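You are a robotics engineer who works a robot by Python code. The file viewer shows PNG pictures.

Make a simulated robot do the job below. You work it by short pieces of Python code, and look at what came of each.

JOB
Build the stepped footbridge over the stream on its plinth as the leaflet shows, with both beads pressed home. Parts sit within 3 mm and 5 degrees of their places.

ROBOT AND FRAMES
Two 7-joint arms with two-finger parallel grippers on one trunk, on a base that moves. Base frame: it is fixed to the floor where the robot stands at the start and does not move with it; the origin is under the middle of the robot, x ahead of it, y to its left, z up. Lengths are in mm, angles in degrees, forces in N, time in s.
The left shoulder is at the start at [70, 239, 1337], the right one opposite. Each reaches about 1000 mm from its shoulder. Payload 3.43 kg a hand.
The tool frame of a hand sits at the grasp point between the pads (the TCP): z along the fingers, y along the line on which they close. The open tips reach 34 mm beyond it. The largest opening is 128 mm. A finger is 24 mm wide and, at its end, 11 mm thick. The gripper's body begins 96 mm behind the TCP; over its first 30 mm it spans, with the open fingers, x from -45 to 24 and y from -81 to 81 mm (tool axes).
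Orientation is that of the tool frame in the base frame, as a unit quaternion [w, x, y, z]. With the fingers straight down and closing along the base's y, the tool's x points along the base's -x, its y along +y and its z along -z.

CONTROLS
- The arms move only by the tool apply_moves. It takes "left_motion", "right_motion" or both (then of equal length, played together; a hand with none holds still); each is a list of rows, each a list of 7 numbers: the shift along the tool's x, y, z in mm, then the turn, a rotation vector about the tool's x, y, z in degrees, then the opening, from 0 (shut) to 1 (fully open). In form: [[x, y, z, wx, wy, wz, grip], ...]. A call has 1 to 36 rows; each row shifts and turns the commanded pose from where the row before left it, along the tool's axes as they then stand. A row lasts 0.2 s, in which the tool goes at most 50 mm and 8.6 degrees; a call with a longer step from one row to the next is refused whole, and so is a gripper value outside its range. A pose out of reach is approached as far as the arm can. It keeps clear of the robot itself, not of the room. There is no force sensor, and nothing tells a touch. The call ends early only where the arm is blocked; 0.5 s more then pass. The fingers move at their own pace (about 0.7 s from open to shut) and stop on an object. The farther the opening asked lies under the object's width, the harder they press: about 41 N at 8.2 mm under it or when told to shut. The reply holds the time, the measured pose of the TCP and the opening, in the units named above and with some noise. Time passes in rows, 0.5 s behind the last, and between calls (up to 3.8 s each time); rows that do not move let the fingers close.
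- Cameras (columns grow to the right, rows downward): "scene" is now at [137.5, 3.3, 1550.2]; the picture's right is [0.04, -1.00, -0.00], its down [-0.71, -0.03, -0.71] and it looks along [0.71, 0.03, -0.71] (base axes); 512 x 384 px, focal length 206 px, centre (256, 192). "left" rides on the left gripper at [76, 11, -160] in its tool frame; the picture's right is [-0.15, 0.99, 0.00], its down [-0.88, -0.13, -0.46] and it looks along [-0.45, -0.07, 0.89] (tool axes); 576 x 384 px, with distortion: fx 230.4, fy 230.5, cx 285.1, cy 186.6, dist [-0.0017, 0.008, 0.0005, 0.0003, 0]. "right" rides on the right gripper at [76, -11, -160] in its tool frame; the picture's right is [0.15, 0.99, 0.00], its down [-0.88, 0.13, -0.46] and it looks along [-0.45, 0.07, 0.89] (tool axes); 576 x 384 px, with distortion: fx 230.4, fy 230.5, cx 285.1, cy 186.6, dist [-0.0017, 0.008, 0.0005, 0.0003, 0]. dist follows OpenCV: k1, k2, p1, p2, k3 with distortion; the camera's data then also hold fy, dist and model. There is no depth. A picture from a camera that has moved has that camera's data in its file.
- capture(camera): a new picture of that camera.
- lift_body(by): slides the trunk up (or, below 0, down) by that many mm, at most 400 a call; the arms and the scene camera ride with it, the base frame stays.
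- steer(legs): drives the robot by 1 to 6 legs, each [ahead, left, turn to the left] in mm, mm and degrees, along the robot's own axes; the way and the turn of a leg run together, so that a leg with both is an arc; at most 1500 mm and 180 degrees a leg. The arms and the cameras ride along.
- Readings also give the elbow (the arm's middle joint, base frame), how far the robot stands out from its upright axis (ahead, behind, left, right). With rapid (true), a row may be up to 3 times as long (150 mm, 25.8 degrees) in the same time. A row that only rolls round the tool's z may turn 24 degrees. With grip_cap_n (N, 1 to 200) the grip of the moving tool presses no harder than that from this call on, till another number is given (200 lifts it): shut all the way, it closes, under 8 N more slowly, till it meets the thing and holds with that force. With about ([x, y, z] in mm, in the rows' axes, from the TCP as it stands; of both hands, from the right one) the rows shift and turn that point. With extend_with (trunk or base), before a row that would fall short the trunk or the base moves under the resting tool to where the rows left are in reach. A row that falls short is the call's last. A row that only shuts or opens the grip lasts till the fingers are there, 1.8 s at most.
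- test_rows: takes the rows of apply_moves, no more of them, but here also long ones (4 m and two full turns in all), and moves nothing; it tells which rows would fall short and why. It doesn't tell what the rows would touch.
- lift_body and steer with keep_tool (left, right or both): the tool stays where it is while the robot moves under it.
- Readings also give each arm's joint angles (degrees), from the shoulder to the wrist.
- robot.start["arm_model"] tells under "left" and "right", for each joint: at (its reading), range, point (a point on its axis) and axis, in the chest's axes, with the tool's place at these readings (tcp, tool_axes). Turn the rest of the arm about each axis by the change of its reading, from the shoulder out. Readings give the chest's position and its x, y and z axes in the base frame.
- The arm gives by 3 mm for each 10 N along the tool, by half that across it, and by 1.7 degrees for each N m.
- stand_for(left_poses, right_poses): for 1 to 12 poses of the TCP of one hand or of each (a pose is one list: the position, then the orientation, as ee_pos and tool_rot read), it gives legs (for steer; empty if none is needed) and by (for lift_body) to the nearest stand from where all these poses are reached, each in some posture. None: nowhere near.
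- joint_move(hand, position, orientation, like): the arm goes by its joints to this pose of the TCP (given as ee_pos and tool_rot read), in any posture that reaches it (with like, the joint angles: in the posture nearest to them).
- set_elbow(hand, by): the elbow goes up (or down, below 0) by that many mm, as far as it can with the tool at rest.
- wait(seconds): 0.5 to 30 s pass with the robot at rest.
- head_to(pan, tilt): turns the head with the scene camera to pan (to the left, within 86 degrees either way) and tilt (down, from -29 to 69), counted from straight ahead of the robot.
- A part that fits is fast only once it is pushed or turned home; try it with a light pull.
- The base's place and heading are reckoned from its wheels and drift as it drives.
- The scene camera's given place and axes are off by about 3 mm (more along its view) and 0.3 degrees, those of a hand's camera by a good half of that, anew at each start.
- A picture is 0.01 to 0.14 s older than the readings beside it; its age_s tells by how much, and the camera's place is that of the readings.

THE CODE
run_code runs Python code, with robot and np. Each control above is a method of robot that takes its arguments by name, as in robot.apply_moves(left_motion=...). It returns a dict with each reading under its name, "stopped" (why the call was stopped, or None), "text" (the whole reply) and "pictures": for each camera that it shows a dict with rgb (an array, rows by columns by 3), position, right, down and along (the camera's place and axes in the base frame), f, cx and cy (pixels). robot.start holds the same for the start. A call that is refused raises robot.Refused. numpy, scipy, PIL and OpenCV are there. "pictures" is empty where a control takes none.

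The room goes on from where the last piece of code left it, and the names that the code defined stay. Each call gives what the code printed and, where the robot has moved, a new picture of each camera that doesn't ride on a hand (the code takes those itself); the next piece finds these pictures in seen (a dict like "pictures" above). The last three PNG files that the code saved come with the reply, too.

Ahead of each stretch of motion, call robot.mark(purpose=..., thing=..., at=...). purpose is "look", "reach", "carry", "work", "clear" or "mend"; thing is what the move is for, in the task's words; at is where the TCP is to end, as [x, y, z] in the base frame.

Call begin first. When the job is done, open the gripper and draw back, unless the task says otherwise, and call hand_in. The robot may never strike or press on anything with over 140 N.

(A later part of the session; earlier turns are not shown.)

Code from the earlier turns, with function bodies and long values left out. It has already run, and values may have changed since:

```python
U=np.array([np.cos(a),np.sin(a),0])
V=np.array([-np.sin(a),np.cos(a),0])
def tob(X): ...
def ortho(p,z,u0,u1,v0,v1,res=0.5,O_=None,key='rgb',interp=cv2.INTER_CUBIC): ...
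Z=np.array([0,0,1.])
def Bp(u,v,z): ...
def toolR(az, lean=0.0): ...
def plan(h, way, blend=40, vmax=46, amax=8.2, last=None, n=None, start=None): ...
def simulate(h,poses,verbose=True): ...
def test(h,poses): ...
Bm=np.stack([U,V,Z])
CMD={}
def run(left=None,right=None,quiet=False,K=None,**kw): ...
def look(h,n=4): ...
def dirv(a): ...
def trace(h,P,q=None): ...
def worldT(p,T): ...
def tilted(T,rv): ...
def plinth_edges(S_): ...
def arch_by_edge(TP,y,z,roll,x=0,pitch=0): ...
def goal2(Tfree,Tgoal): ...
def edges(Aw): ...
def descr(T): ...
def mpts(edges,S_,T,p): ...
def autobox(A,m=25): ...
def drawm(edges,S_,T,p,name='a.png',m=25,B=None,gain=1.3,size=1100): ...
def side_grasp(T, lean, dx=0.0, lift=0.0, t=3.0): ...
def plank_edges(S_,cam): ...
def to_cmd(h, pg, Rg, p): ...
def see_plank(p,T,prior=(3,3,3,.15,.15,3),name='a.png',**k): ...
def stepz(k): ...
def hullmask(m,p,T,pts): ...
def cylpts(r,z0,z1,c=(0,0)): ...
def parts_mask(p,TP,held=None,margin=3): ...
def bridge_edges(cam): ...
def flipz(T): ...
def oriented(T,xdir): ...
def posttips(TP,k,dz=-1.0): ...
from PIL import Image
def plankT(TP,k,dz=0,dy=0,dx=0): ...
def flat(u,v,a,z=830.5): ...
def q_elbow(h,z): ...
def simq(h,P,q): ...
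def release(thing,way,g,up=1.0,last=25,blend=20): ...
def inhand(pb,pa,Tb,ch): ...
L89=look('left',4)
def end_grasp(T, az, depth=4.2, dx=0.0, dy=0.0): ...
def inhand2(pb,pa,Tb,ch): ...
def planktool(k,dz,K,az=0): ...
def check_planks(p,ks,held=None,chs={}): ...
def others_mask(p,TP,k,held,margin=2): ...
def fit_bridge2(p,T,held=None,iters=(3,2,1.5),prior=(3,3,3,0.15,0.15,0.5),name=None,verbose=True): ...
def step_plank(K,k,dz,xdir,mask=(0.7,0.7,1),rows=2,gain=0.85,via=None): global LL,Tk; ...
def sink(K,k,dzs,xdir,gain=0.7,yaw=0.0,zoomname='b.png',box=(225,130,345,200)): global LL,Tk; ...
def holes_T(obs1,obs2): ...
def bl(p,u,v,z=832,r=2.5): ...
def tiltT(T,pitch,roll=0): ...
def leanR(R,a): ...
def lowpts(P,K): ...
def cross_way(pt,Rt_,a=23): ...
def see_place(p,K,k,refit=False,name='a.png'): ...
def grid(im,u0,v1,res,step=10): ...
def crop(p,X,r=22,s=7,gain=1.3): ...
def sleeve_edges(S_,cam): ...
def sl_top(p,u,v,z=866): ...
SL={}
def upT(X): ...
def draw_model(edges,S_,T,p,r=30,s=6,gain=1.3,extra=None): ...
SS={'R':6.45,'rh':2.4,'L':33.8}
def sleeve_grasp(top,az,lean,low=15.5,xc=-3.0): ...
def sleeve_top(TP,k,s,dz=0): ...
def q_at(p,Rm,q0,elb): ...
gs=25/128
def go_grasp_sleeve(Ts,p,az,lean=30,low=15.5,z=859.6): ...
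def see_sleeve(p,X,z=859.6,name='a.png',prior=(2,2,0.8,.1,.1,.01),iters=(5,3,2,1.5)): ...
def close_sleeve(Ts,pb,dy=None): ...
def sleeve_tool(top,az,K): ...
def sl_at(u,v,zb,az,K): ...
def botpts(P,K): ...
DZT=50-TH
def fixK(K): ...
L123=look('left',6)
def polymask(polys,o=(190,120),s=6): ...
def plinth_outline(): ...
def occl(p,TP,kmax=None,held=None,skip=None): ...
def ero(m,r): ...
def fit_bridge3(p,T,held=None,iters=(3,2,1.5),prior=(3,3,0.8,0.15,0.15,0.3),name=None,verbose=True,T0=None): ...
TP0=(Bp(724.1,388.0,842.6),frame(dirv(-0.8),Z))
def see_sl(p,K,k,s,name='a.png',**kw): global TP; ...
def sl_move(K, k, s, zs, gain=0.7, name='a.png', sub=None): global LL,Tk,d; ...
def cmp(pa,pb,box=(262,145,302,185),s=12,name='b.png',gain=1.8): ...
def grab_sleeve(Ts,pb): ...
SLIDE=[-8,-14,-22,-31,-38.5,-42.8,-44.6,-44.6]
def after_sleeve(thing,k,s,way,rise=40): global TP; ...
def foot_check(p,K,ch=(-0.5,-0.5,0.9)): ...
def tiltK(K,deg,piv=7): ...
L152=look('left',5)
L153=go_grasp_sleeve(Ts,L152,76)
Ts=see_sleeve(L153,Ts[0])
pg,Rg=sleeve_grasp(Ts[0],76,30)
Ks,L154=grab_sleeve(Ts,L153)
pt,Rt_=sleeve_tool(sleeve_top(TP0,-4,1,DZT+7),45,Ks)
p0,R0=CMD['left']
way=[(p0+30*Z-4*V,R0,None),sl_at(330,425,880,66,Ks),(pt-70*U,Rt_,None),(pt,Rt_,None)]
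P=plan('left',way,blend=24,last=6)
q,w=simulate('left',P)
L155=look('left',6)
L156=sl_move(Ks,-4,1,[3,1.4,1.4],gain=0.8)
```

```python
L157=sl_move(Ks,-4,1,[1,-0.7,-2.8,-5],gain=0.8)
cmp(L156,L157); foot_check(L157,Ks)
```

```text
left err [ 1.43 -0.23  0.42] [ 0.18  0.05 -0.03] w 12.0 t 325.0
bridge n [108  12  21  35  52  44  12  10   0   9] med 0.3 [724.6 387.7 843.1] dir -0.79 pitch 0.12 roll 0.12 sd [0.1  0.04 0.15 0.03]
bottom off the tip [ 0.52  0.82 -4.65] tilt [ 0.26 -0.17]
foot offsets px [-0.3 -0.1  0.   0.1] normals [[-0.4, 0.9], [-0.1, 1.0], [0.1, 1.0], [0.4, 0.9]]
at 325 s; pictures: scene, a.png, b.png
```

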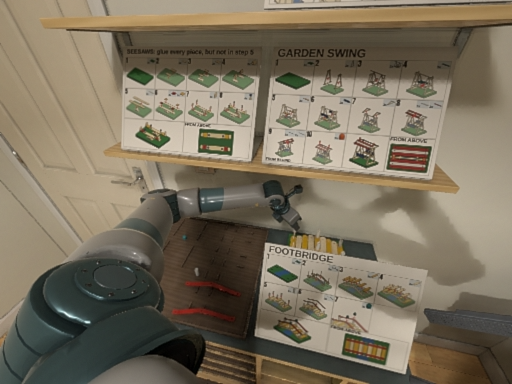

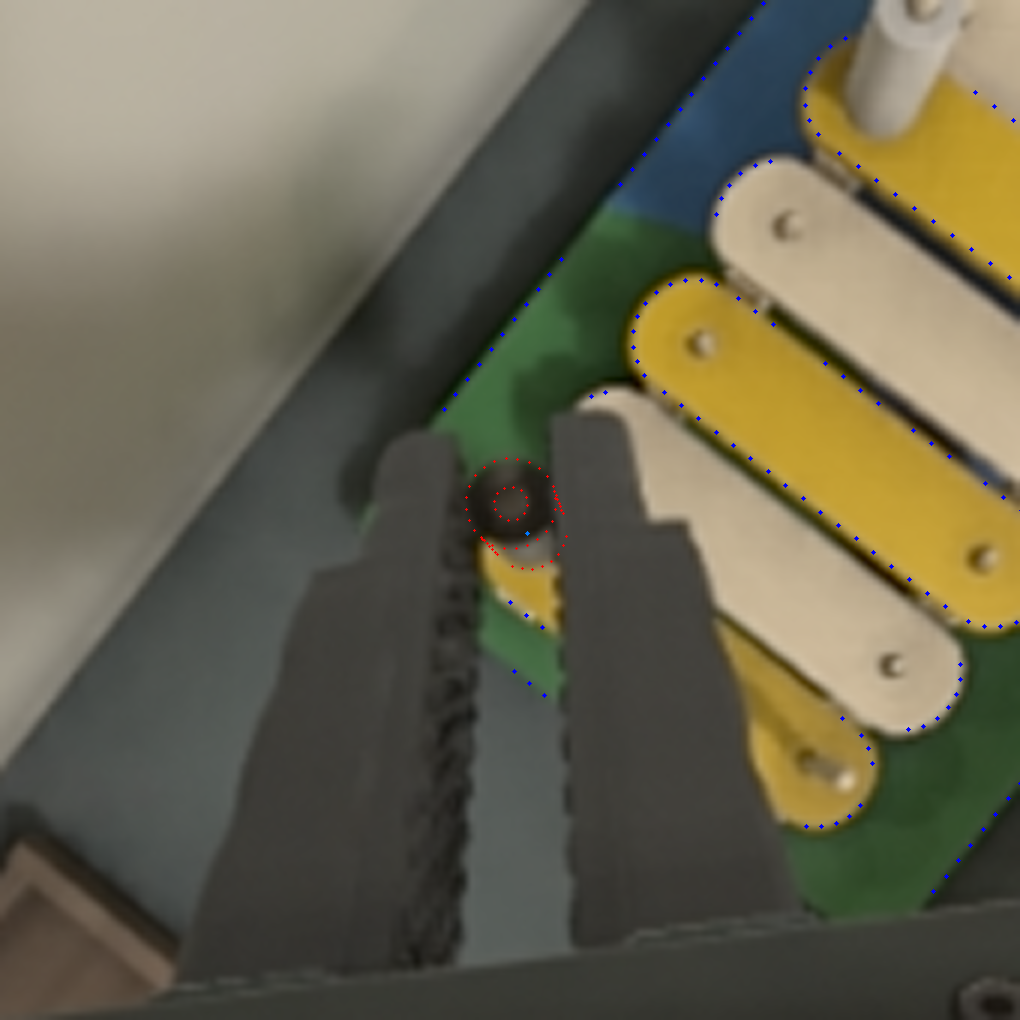

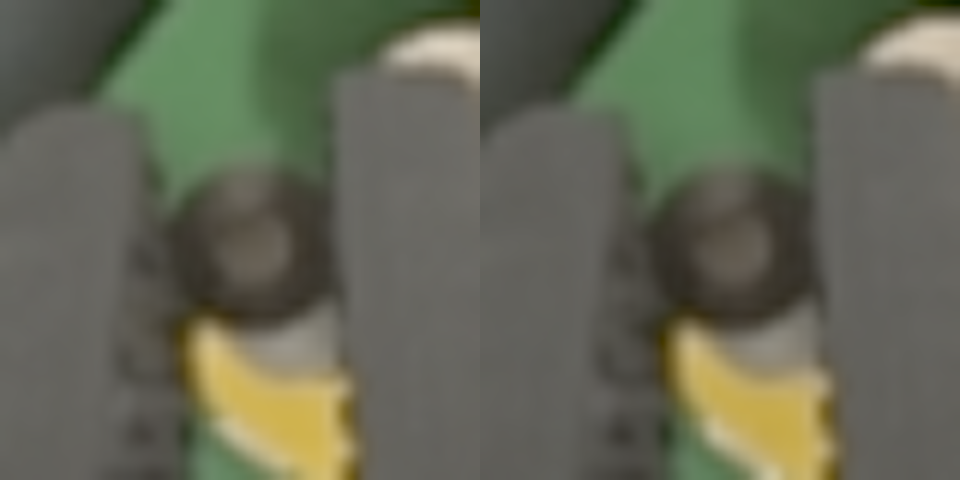

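```python
L158=sl_move(Ks,-4,1,SLIDE,gain=0.5)
cmp(L157,L158)
```

```text
left err [0.74 1.03 0.24] [ 0.18 -0.   -0.04] w 12.0 t 326.7
bridge n [109  16  22  29  56  33  12  10   0  13] med 0.32 [723.6  388.32 843.15] dir -0.81 pitch 0.13 roll 0.17 sd [0.08 0.04 0.11 0.03]
bottom off the tip [  0.51   0.96 -44.83] tilt [ 0.22 -0.12]
at 327 s; pictures: scene, a.png, b.png
```

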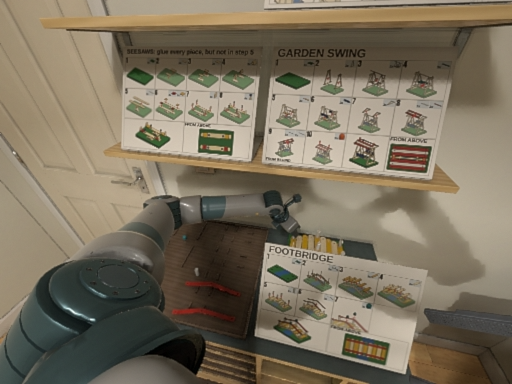

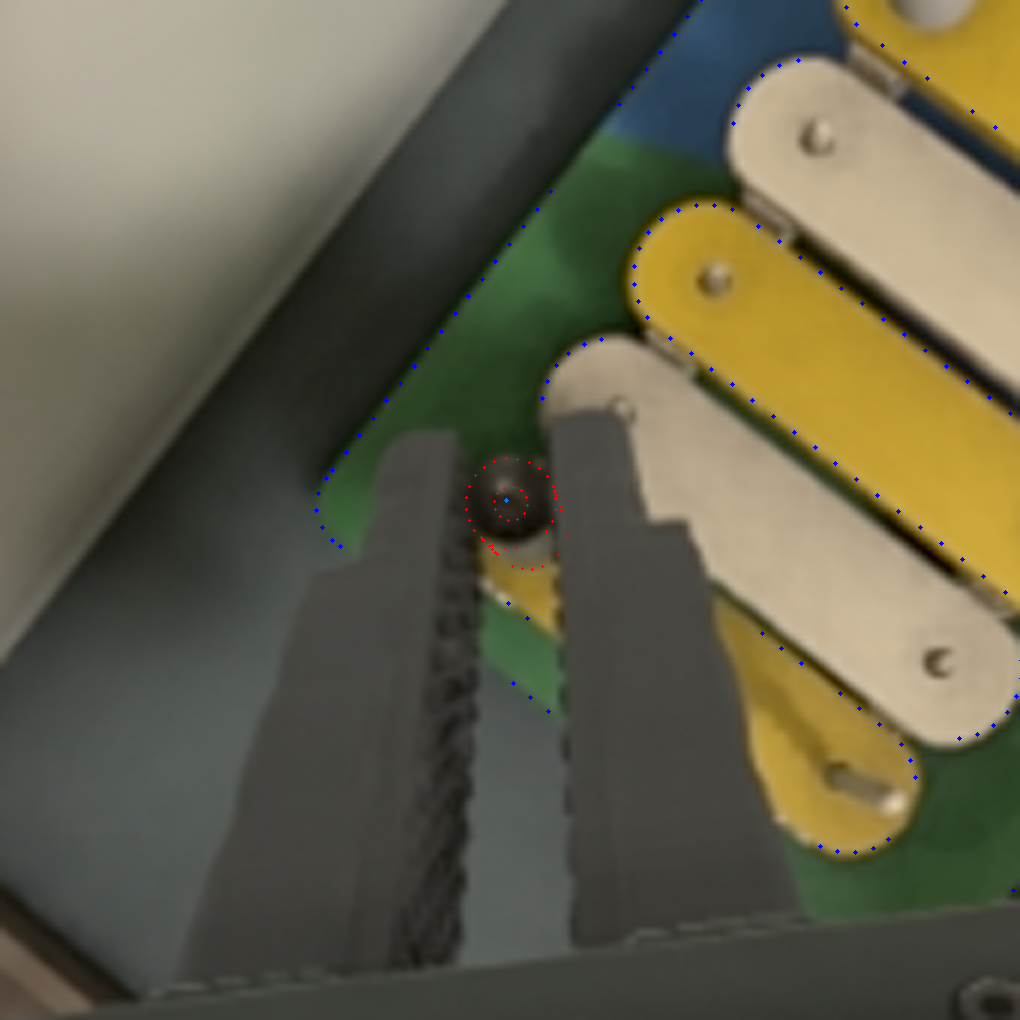

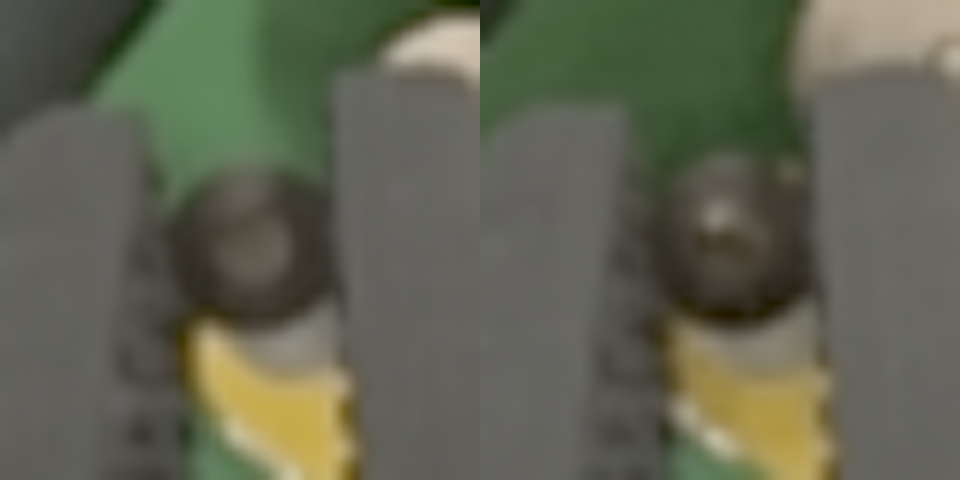

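```python
p0,R0=CMD['left']
L159=after_sleeve('fifth white sleeve',-4,1,[(p0+39*Z-32*dirv(35),R0,gs)],rise=37)
pg,Rg=sleeve_grasp(SL['S3'],0,24); ph=pg+34*Z
P=plan('left',[(Bp(480,335,938),toolR(25,27),gs),(ph+10*Z+45*U+25*V,Rg,gs),(ph,Rg,gs)],blend=30,last=8)
q=trace('left',P); q=simq('left',[(pg,Rg,gs)],q); test('left',P)
```

```text
left 4 rows; end q [  44.   59.  -56.  107. -127.   63.   30.] elbow [ 198.  171. 1174.] {'shelf': (51, 'fore', 3), 'leaf': (71, 'body', 3), 'wall': (57, 'finger', 0), 'glue': (232, 'body', 0), 'bench': (109, 'body', 0), 'pay-leaf': (186, 'load', 3)}
left err [ 0.87  0.8  -2.07] [0.07 0.02 0.03] w 25.2 t 329.0
bridge n [107  18  21  31  54  42  11   9   0  13] med 0.31 [724.2  389.52 842.75] dir -0.73 pitch 0.13 roll 0.11 sd [0.11 0.04 0.14 0.03]
0 [575. 384. 949.] [  43.   63.  -57.  109. -125.   60.   27.]  [ 178.  163. 1187.] {'shelf': (47, 'fore')}
1 [544. 368. 946.] [  41.   68.  -57.  110. -120.   56.   19.]  [ 149.  149. 1206.] {'shelf': (44, 'fore'), 'leaf': (58, 'body')}
2 [507. 349. 941.] [  39.   74.  -58.  112. -113.   51.    8.]  [ 120.  131. 1231.] {'shelf': (40, 'fore')}
3 [470. 328. 937.] [  37.   79.  -59.  113. -106.   47.   -3.]  [  95.  113. 1257.] {'shelf': (41, 'fore')}
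4 [435. 304. 934.] [  34.   84.  -61.  114. -100.   42.  -13.]  [  75.   95. 1285.] {'shelf': (45, 'fore')}
5 [401. 279. 930.] [ 32.  89. -63. 115. -94.  38. -24.]  [  60.   78. 1313.] {'shelf': (52, 'fore')}
6 [366. 255. 927.] [ 30.  94. -66. 116. -87.  34. -37.]  [  49.   63. 1340.] {}
7 [331. 231. 923.] [ 29.  98. -70. 116. -79.  31. -51.]  [  42.   50. 1364.] {}
8 [301. 211. 919.] [ 29. 101. -75. 115. -72.  29. -63.]  [  37.   38. 1381.] {}
9 [283. 201. 915.] [ 29. 102. -78. 115. -68.  27. -69.]  [  35.   31. 1389.] {}
10 [272. 195. 913.] [ 30. 103. -80. 114. -65.  26. -72.]  [  33.   27. 1393.] {}
11 [266. 191. 911.] [ 30. 103. -82. 114. -64.  26. -75.]  [  32.   25. 1395.] {}
[ 29.  99. -84. 111. -64.  23. -76.] [  36.   38. 1371.] {'shelf': (109, 'fore', 0), 'leaf': (238, 'cam', 0), 'wall': (230, 'body', 0), 'glue': (594, 'cam', 0), 'bench': (83, 'body', 0)}
every row is in reach
at 329 s; pictures: scene, c.png
```

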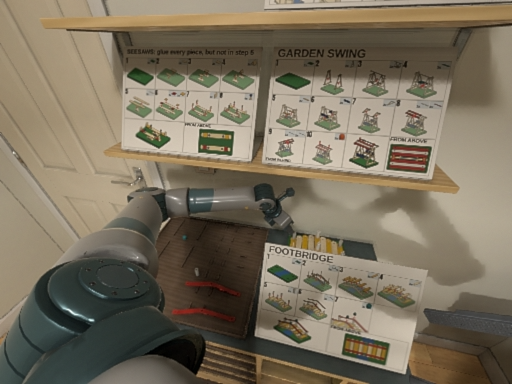

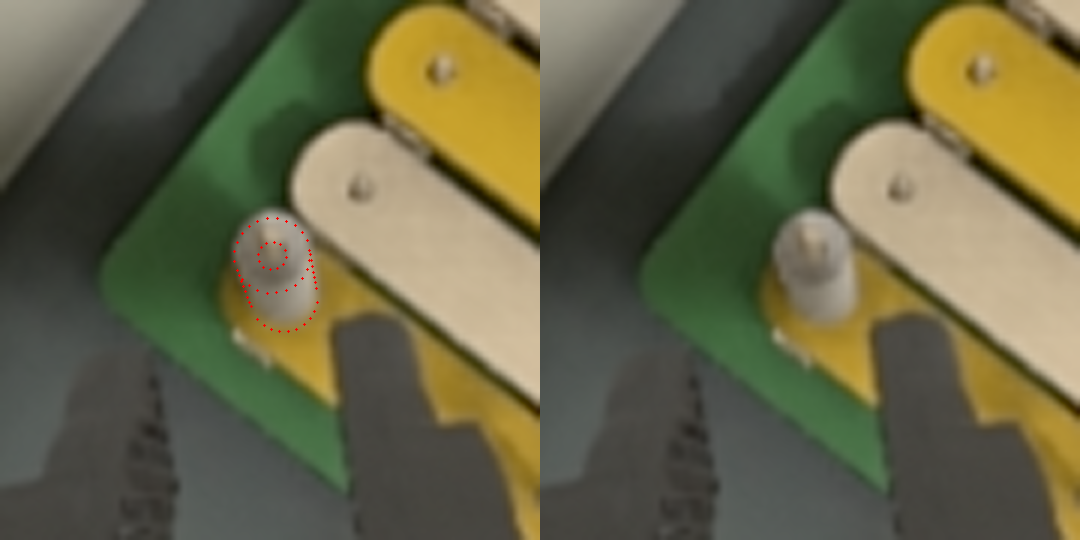

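```python
robot.mark(purpose='reach',thing='sixth white sleeve',at=list(map(float,pg)))
run(left=P+[P[-1]])
L160=look('left',5)
Ts=see_sleeve(L160,SL['S3'])
Image.fromarray(L160['rgb']).resize((1152,768),Image.LANCZOS).save('b.png')
```

```text
left err [ 0.57 -0.48 -0.22] [0.24 0.1  0.38] w 25.2 t 332.2
left tcp [266.3 191.1 911.1] tips [280.1 191.2 880. ] w 25.2 q [ 24. 103. -77. 114. -63.  24. -75.] elbow [  39.   33. 1396.] {'shelf': (98, 'fore'), 'leaf': (235, 'cam'), 'wall': (228, 'body'), 'glue': (594, 'finger'), 'bench': (114, 'body')}
fit n [36] med 0.3 sd [0.08 0.1  0.76 0.11 0.1  0.01]
[276.65 191.29 859.52] in tool [-11.58  -0.13  51.2 ]
at 332 s; pictures: scene, a.png, b.png
```

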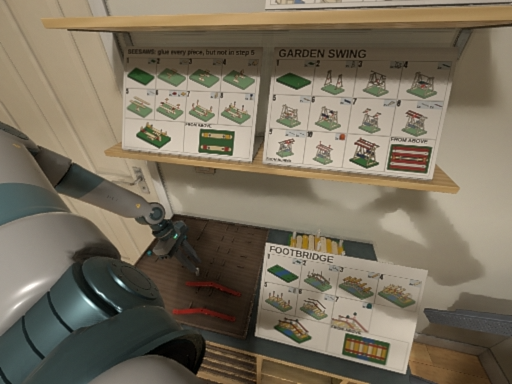

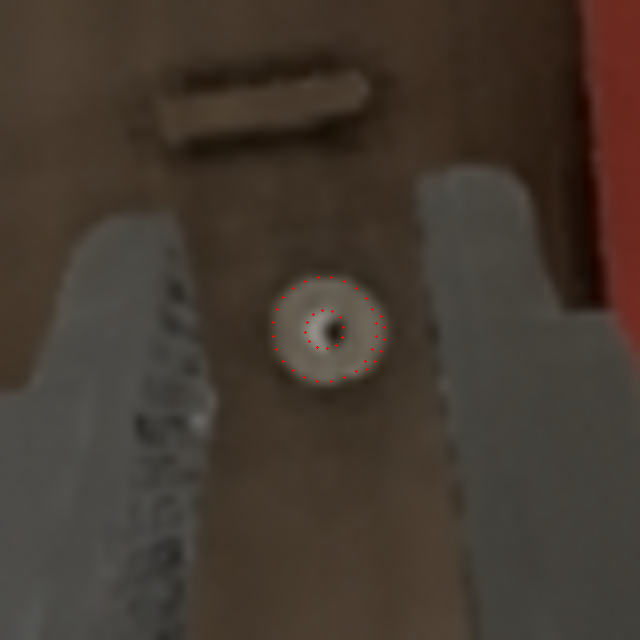

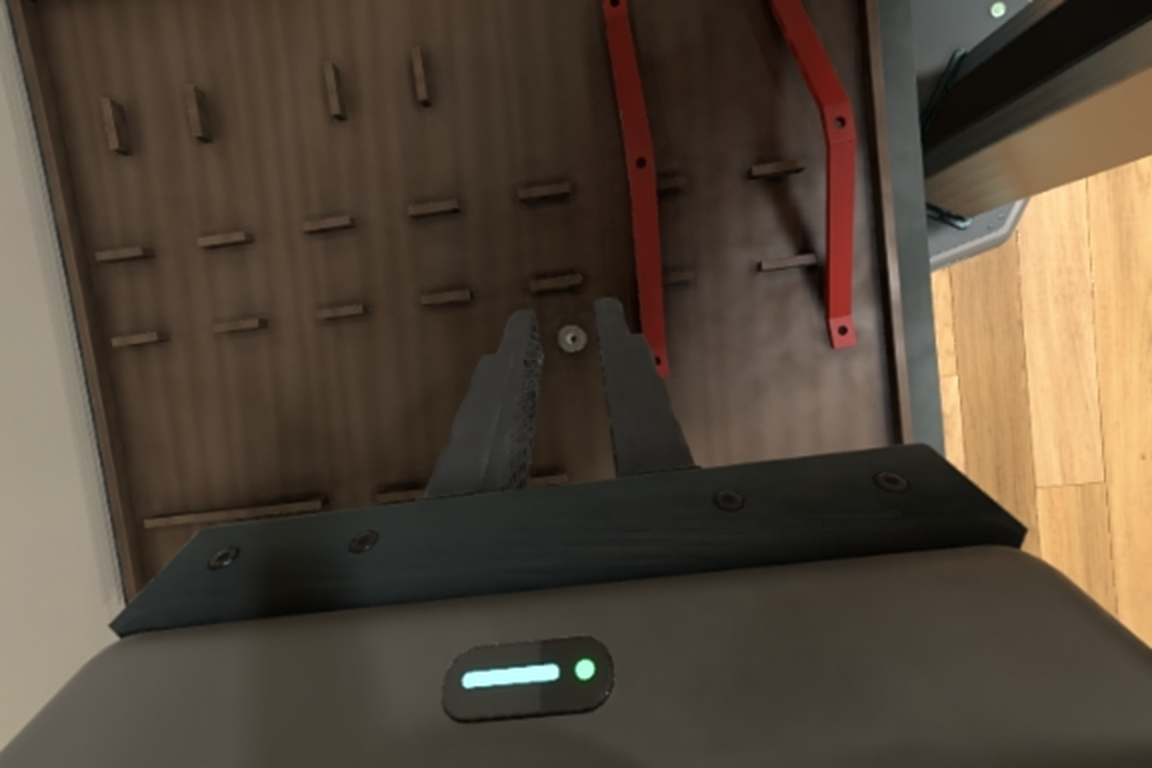

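```python
L161=go_grasp_sleeve(Ts,L160,0,lean=24)
Ts=see_sleeve(L161,Ts[0])
pg,Rg=sleeve_grasp(Ts[0],0,24); print(tob(pg)-tob(L161['tcp']))
```

```text
left err [ 0.87  0.26 -0.15] [-0.33  0.06 -0.06] w 25.2 t 333.4
fit n [33] med 0.47 sd [0.09 0.11 0.76 0.1  0.1  0.01]
[276.48 190.86 859.42] in tool [ 2.17  0.71 20.41]
[-0.8 -0.9 -0.1]
at 333 s; pictures: scene, a.png
```

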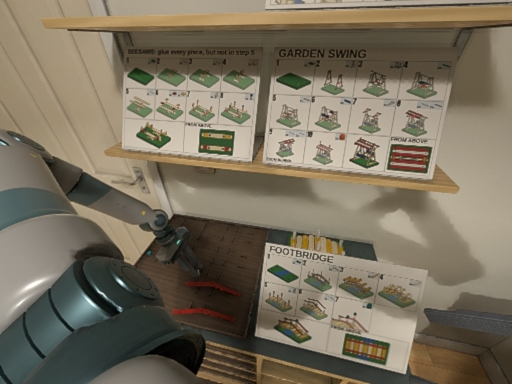

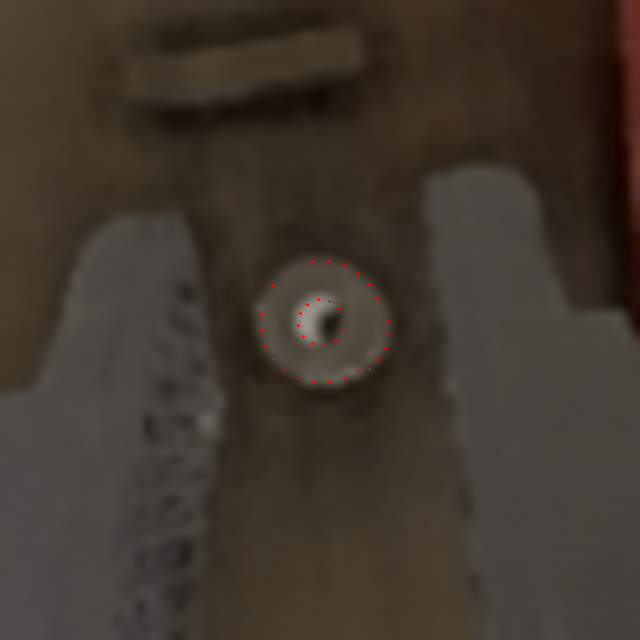

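```python
Ks,L162=grab_sleeve(Ts,L161)
pt,Rt_=sleeve_tool(sleeve_top(TP0,-4,-1,DZT+7),10,Ks); p0,R0=CMD['left']
way=[(p0+36*Z,R0,None),sl_at(480,320,896,6,Ks),(pt-60*U-4*V,Rt_,None),(pt,Rt_,None)]
P=plan('left',way,blend=24,last=6); q,w=simulate('left',P); simq('left',[(pt-(DZT+7)*Z,Rt_,0)],q); botpts(P,Ks)
assert min(v[0] for v in w.values())>=9
robot.mark(purpose='carry',thing='sixth white sleeve',at=list(map(float,pt-(DZT+7)*Z)))
run(left=P+[P[-1]])
L163=look('left',6); TP=TP0
Tk,d=see_sl(L163,Ks,-4,-1)
Image.fromarray(draw_model(sleeve_edges,SS,worldT(L163,Ks),L163,r=16,s=16,gain=1.8)).save('b.png')
```

```text
left err [ 1.05 -0.41 -0.28] [-0.23  0.16 -0.07] w 11.4 t 334.5
fit n [15] med 0.21 sd [0.08 0.18 0.1  0.1  0.1  0.01]
K [ 2.4  0.1 20.5] before [ 2.2  0.7 20.4] w 11.4
left 13 rows; end q [  50.   58.  -59.  102. -106.   67.  -12.] elbow [ 219.  189. 1187.] {'shelf': (22, 'fore', 7), 'leaf': (70, 'body', 9), 'wall': (69, 'body', 12), 'glue': (236, 'finger', 12), 'bench': (99, 'body', 0), 'pay-leaf': (118, 'load', 6)}
[  47.   56.  -60.   98. -108.   62.  -14.] [ 224.  182. 1166.] {'shelf': (65, 'fore', 0), 'leaf': (63, 'body', 0), 'wall': (69, 'body', 0), 'glue': (237, 'finger', 0), 'bench': (114, 'body', 0), 'pay-leaf': (136, 'load', 0)}
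(276, 191, 845) (299, 206, 866) (336, 229, 872) (373, 253, 878) (410, 276, 884) (447, 299, 891) (485, 321, 897) (526, 337, 904) (567, 351, 911) (595, 355, 912) (612, 356, 912) (622, 357, 912) (628, 357, 912) left err [ 1.36 -1.96 -1.06] [-0.1  -0.24 -0.02] w 11.4 t 337.8
left tcp [618.3 354.1 962.5] tips [631.9 356.5 931.5] w 11.4 q [  50.   58.  -58.  103. -106.   67.  -12.] elbow [ 215.  185. 1188.] {'shelf': (30, 'fore'), 'leaf': (68, 'body'), 'wall': (73, 'body'), 'glue': (237, 'finger'), 'bench': (168, 'body'), 'pay-leaf': (141, 'load')}
bridge n [105   6   7  35  41  43  11  10   6  10] med 0.35 [725.04 387.57 842.12] dir -0.85 pitch 0.24 roll 0.13 sd [0.08 0.05 0.19 0.04]
bottom off the tip [ 0.96 -1.54  6.93] tilt [-0.    0.23]
at 338 s; pictures: scene, c.png, a.png, b.png
```

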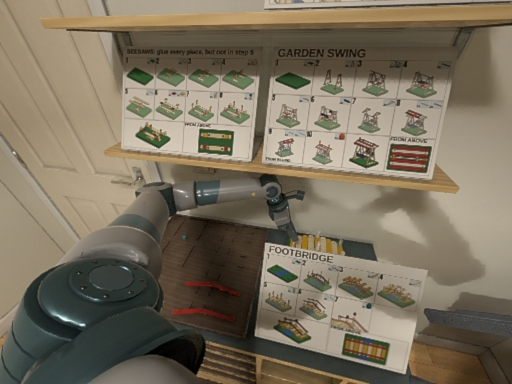

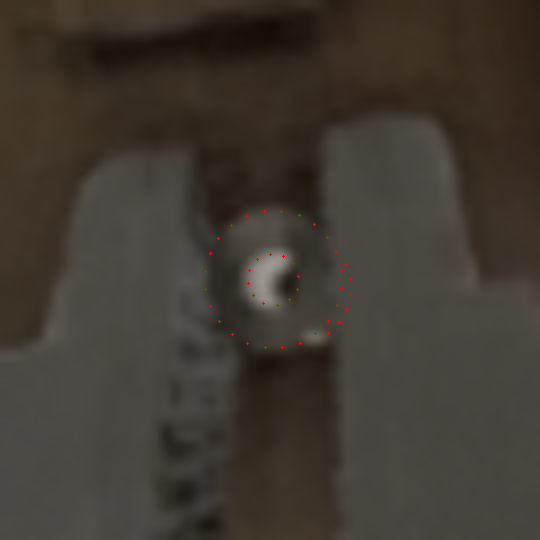

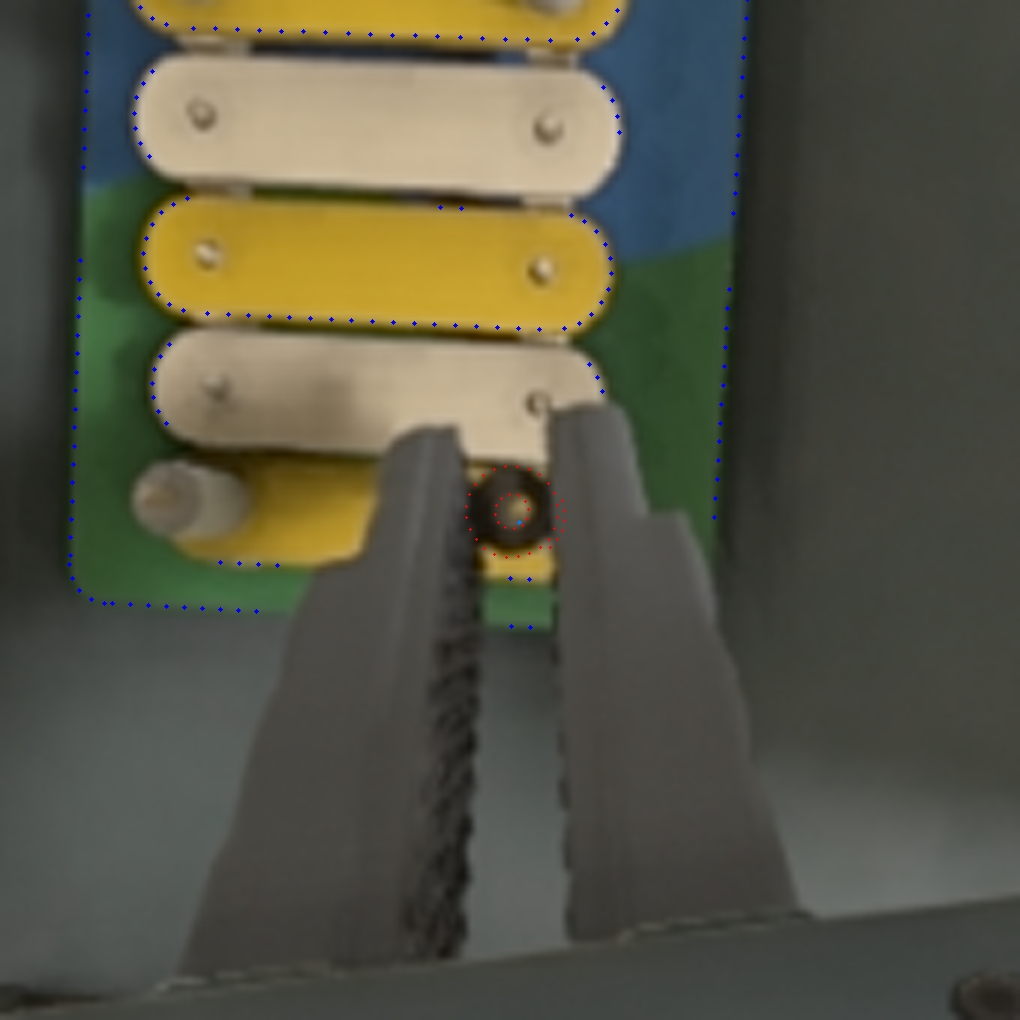

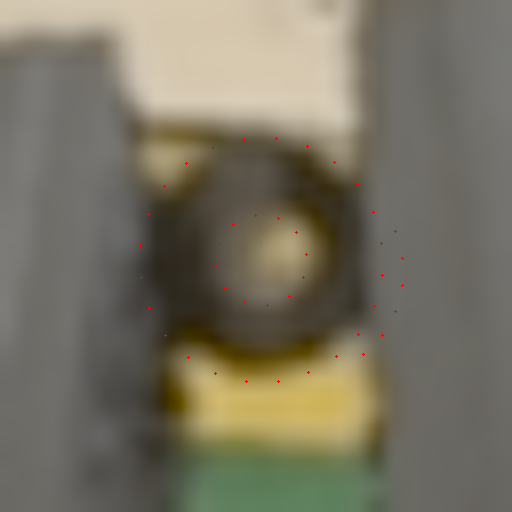

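```python
Ks=(Ks[0]+0.3*np.array([np.cos(np.radians(24)),0,np.sin(np.radians(24))]),Ks[1])
Tk,d=see_sl(L163,Ks,-4,-1)
L164=sl_move(Ks,-4,-1,[3.5,1.4,1.4],gain=0.85)
Image.fromarray(draw_model(sleeve_edges,SS,worldT(L164,Ks),L164,r=16,s=16,gain=1.8,extra=posttips(TP,-4,0))).save('b.png')
```

```text
bridge n [105   6   7  35  41  43  11  10   6  10] med 0.35 [725.04 387.57 842.12] dir -0.85 pitch 0.24 roll 0.13 sd [0.08 0.05 0.19 0.04]
bottom off the tip [ 1.26 -1.49  6.93] tilt [-0.    0.23]
left err [-0.42  1.56  1.12] [-0.08 -0.16 -0.09] w 11.4 t 338.5
bridge n [104   6   4  35  41  44  11  10   6  10] med 0.37 [724.22 388.4  842.98] dir -0.89 pitch 0.17 roll 0.11 sd [0.09 0.05 0.18 0.04]
bottom off the tip [0.01 1.14 1.98] tilt [-0.13  0.25]
at 339 s; pictures: scene, a.png, b.png
```

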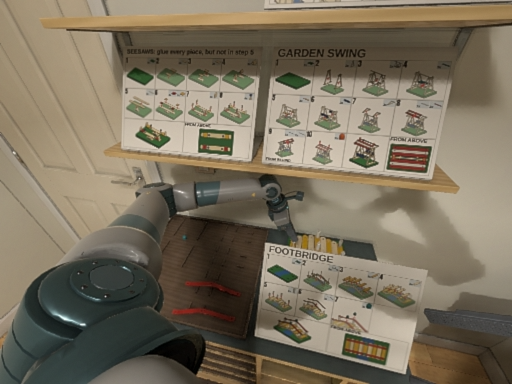

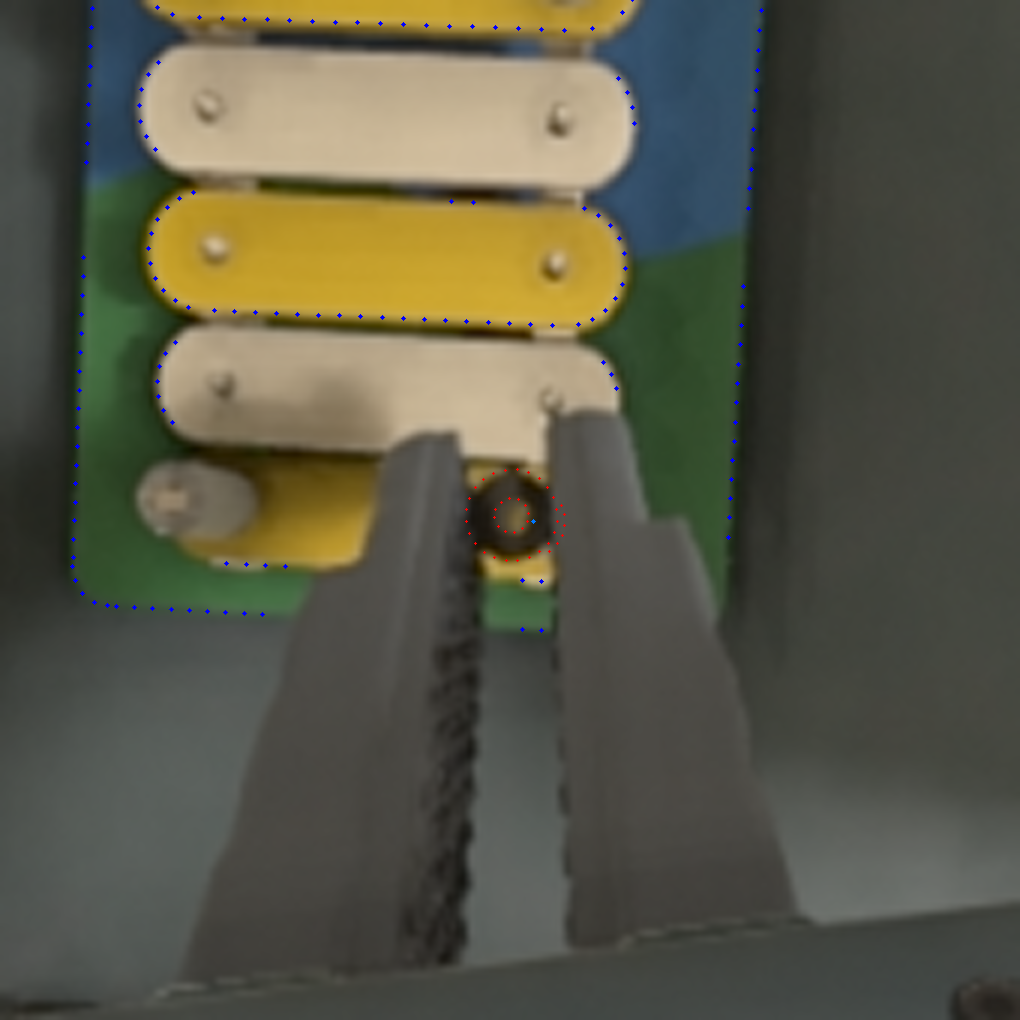

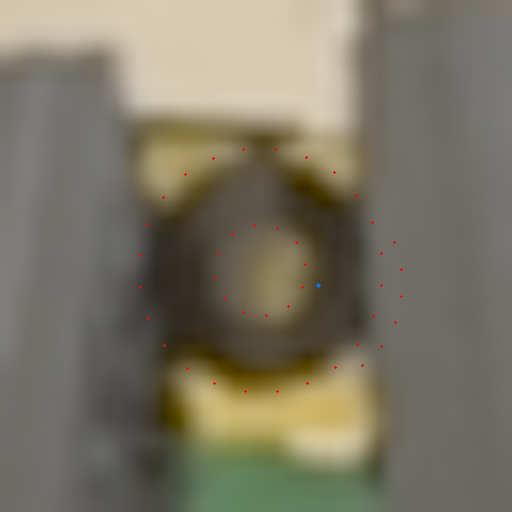

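```python
L165=sl_move(Ks,-4,-1,[1.5,0.6,-0.8,-2.8,-5],gain=0.7)
cmp(L164,L165,box=(262,150,302,190))
```

```text
left err [-0.48 -0.25 -0.04] [-0.14 -0.13 -0.11] w 11.4 t 339.9
bridge n [102   8   0  35  44  44  11  10   5  10] med 0.35 [723.78 387.09 841.84] dir -0.89 pitch 0.19 roll 0.08 sd [0.08 0.05 0.18 0.04]
bottom off the tip [ 0.37 -0.25 -5.02] tilt [-0.08  0.28]
at 340 s; pictures: scene, a.png, b.png
```

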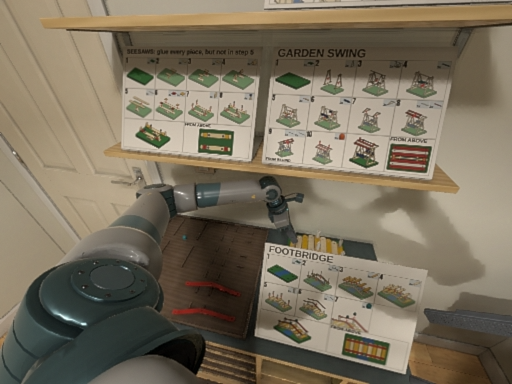

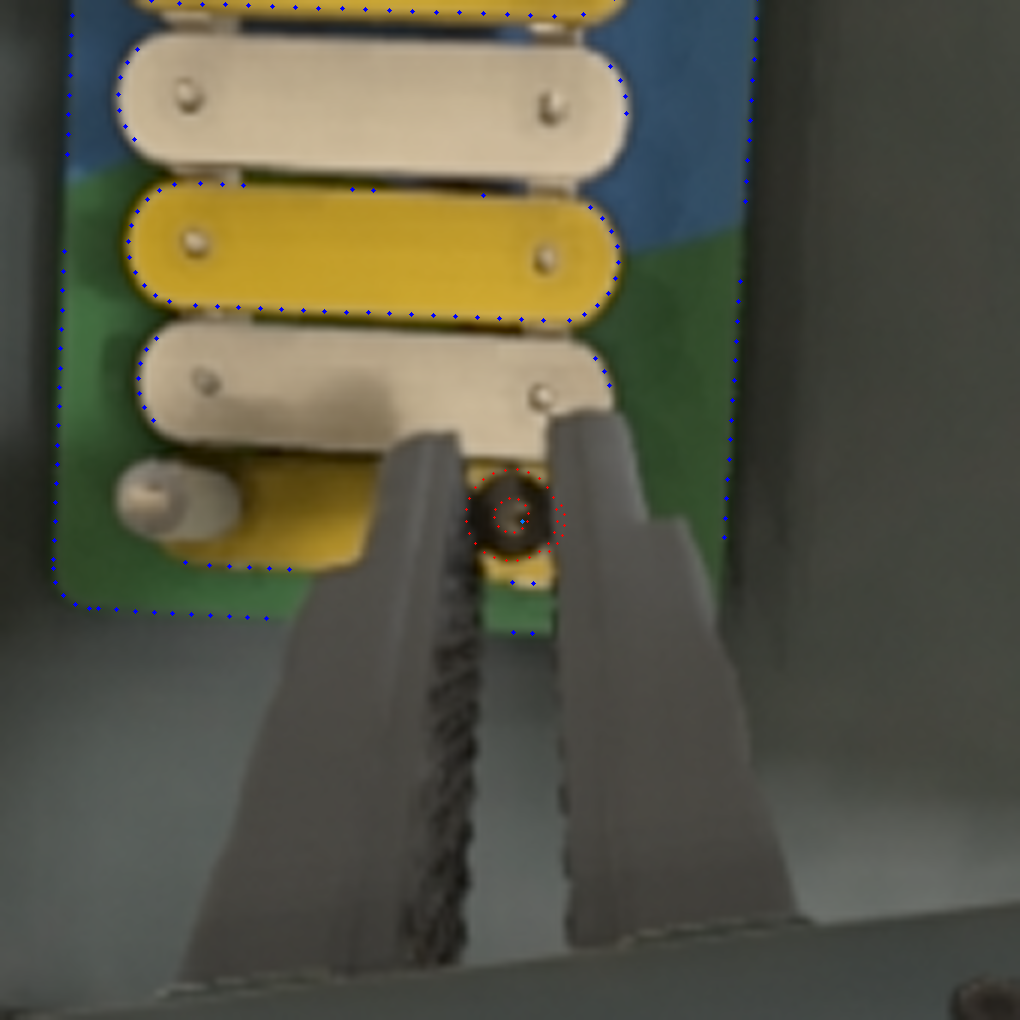

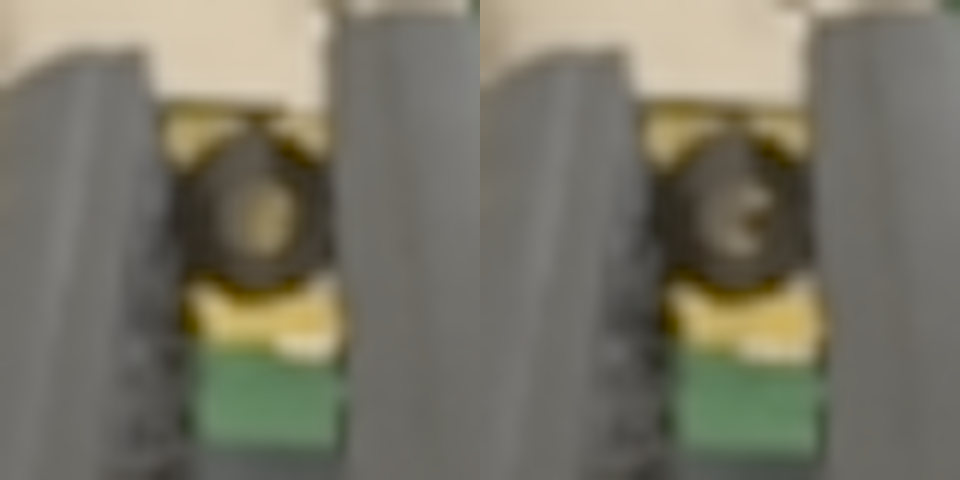

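```python
L166=sl_move(Ks,-4,-1,SLIDE,gain=0.4)
cmp(L165,L166,box=(262,150,302,190))
for i in range(18,48):
    p=globals().get('L%d'%i)
    if p is not None and 'tcp' in p and tob(p['tcp'])[1]>395: print(i,tob(p['tcp']),Bm@p['Rt'][:,0],Bm@p['Rt'][:,2],p.get('w'))
```

```text
left err [0.99 0.32 0.6 ] [-0.05 -0.11 -0.03] w 11.4 t 341.6
bridge n [92  9  0  6 49 37 11  0  5 12] med 0.38 [724.68 387.51 841.93] dir -0.81 pitch 0.09 roll 0.13 sd [0.07 0.05 0.17 0.04]
bottom off the tip [  0.56   0.21 -44.17] tilt [-0.16  0.24]
18 [725.2 402.1 941.2] [-0. -1.  0.] [-0. -0. -1.] 2.7
19 [723.9 418.6 935.9] [-0. -1.  0.] [-0. -0. -1.] 2.7
20 [724.  419.7 933.7] [-0. -1.  0.] [ 0. -0. -1.] 2.7
21 [724.  420.  933.8] [-0. -1.  0.] [-0. -0. -1.] 2.7
22 [724.8 418.7 935.4] [-0. -1.  0.] [ 0. -0. -1.] 2.7
23 [725.  417.6 933.1] [-0. -1.  0.] [ 0. -0. -1.] 2.7
24 [723.  418.1 935. ] [-0. -1.  0.] [ 0. -0. -1.] 2.7
25 [724.3 418.5 933.6] [-0. -1.  0.] [ 0. -0. -1.] 2.7
26 [724.  418.8 933.4] [-0. -1.  0.] [ 0. -0. -1.] 2.7
27 [722.6 419.3 932.9] [-0. -1.  0.] [ 0. -0. -1.] 2.7
28 [722.4 419.4 931.4] [-0. -1.  0.] [ 0. -0. -1.] 2.7
29 [722.3 418.4 929.6] [-0. -1.  0.] [ 0. -0. -1.] 2.7
30 [723.8 417.6 924.2] [-0. -1.  0.] [ 0. -0. -1.] 2.7
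at 342 s; pictures: scene, a.png, b.png
```

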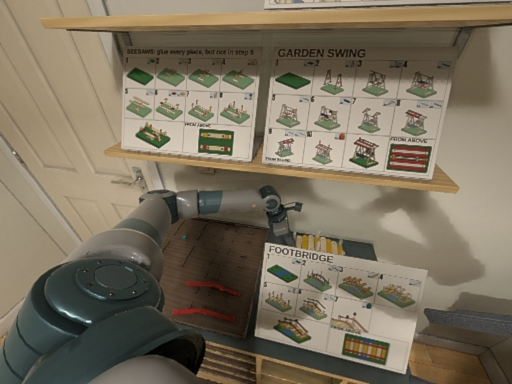

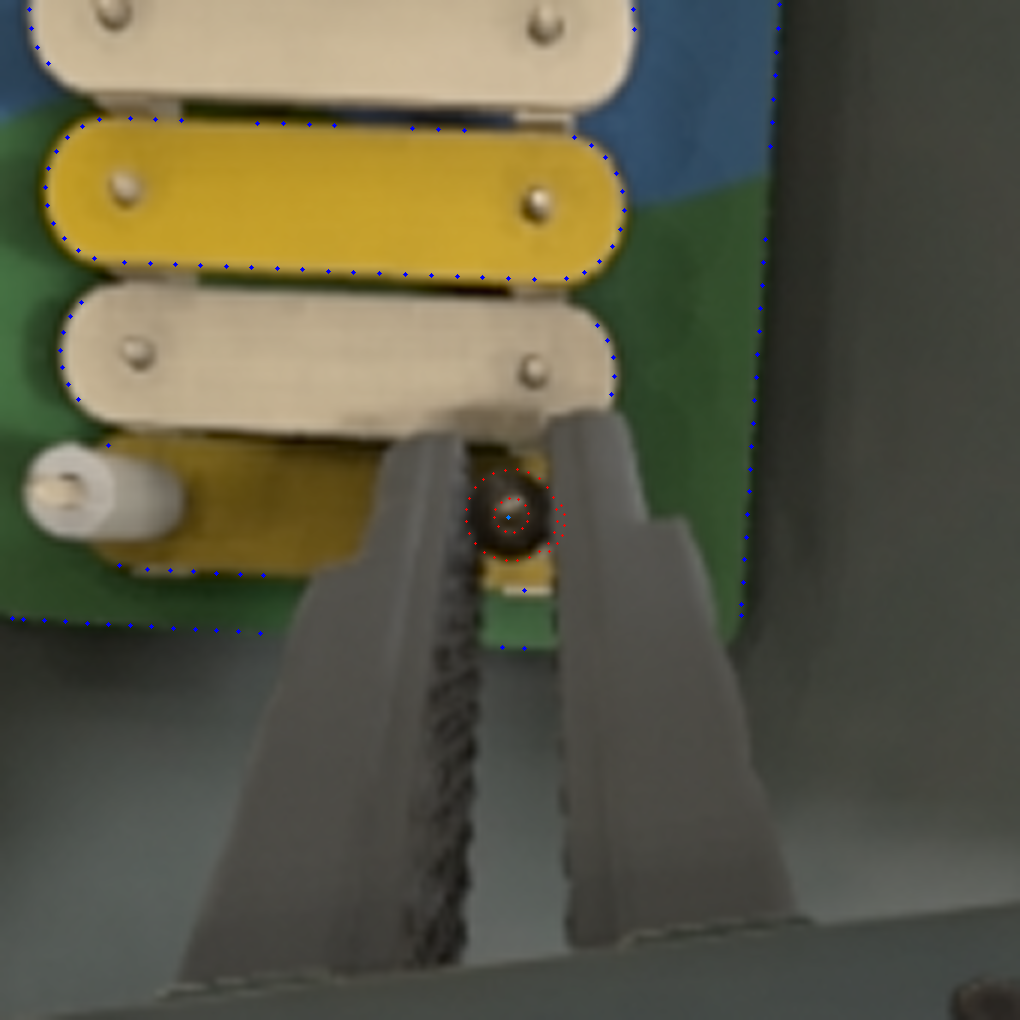

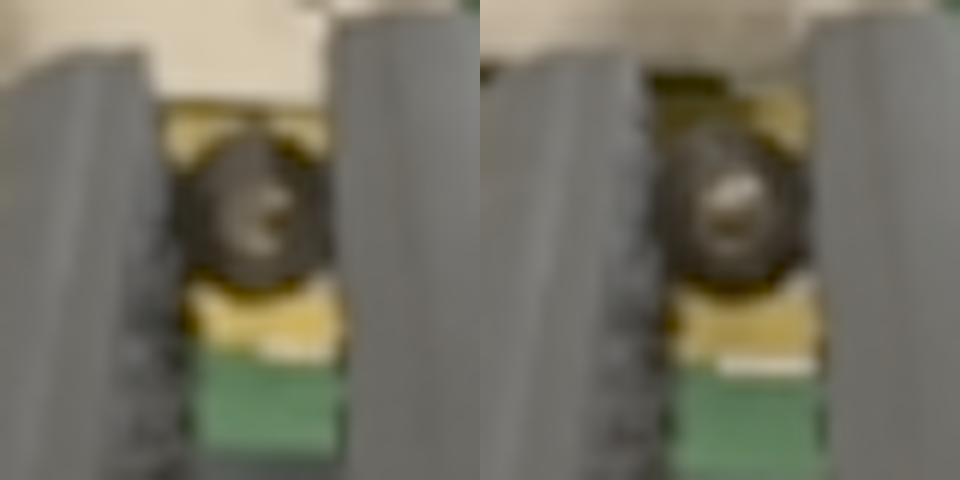

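```python
p0,R0=CMD['left']
L167=after_sleeve('sixth white sleeve',-4,-1,[(p0+39*Z-35*dirv(10),R0,gs)],rise=37)
Image.fromarray(L167['rgb']).resize((1152,768),Image.LANCZOS).save('a.png')
ims=[]
for p in(L123,L89,L167):
    im=ortho(p,822,560,900,440,540,0.4); ims.append(grid((255*(im/255.)**(1/1.5)).astype(np.uint8),560,540,0.4,20))
Image.fromarray(np.vstack(ims)).save('b.png')
```

```text
left 4 rows; end q [  47.   62.  -57.  104. -104.   64.  -14.] elbow [ 188.  172. 1193.] {'shelf': (34, 'fore', 3), 'leaf': (63, 'body', 0), 'wall': (70, 'body', 0), 'glue': (238, 'finger', 0), 'bench': (117, 'body', 0), 'pay-leaf': (135, 'load', 0)}
left err [-0.23 -0.05  1.21] [-0.18  0.34 -0.06] w 24.6 t 343.5
bridge n [71 31  0  0 43 41 11  0  4 11] med 0.32 [723.96 388.14 842.26] dir -0.82 pitch 0.01 roll 0.17 sd [0.13 0.06 0.22 0.05]
at 343 s; pictures: scene, c.png, a.png, b.png
```

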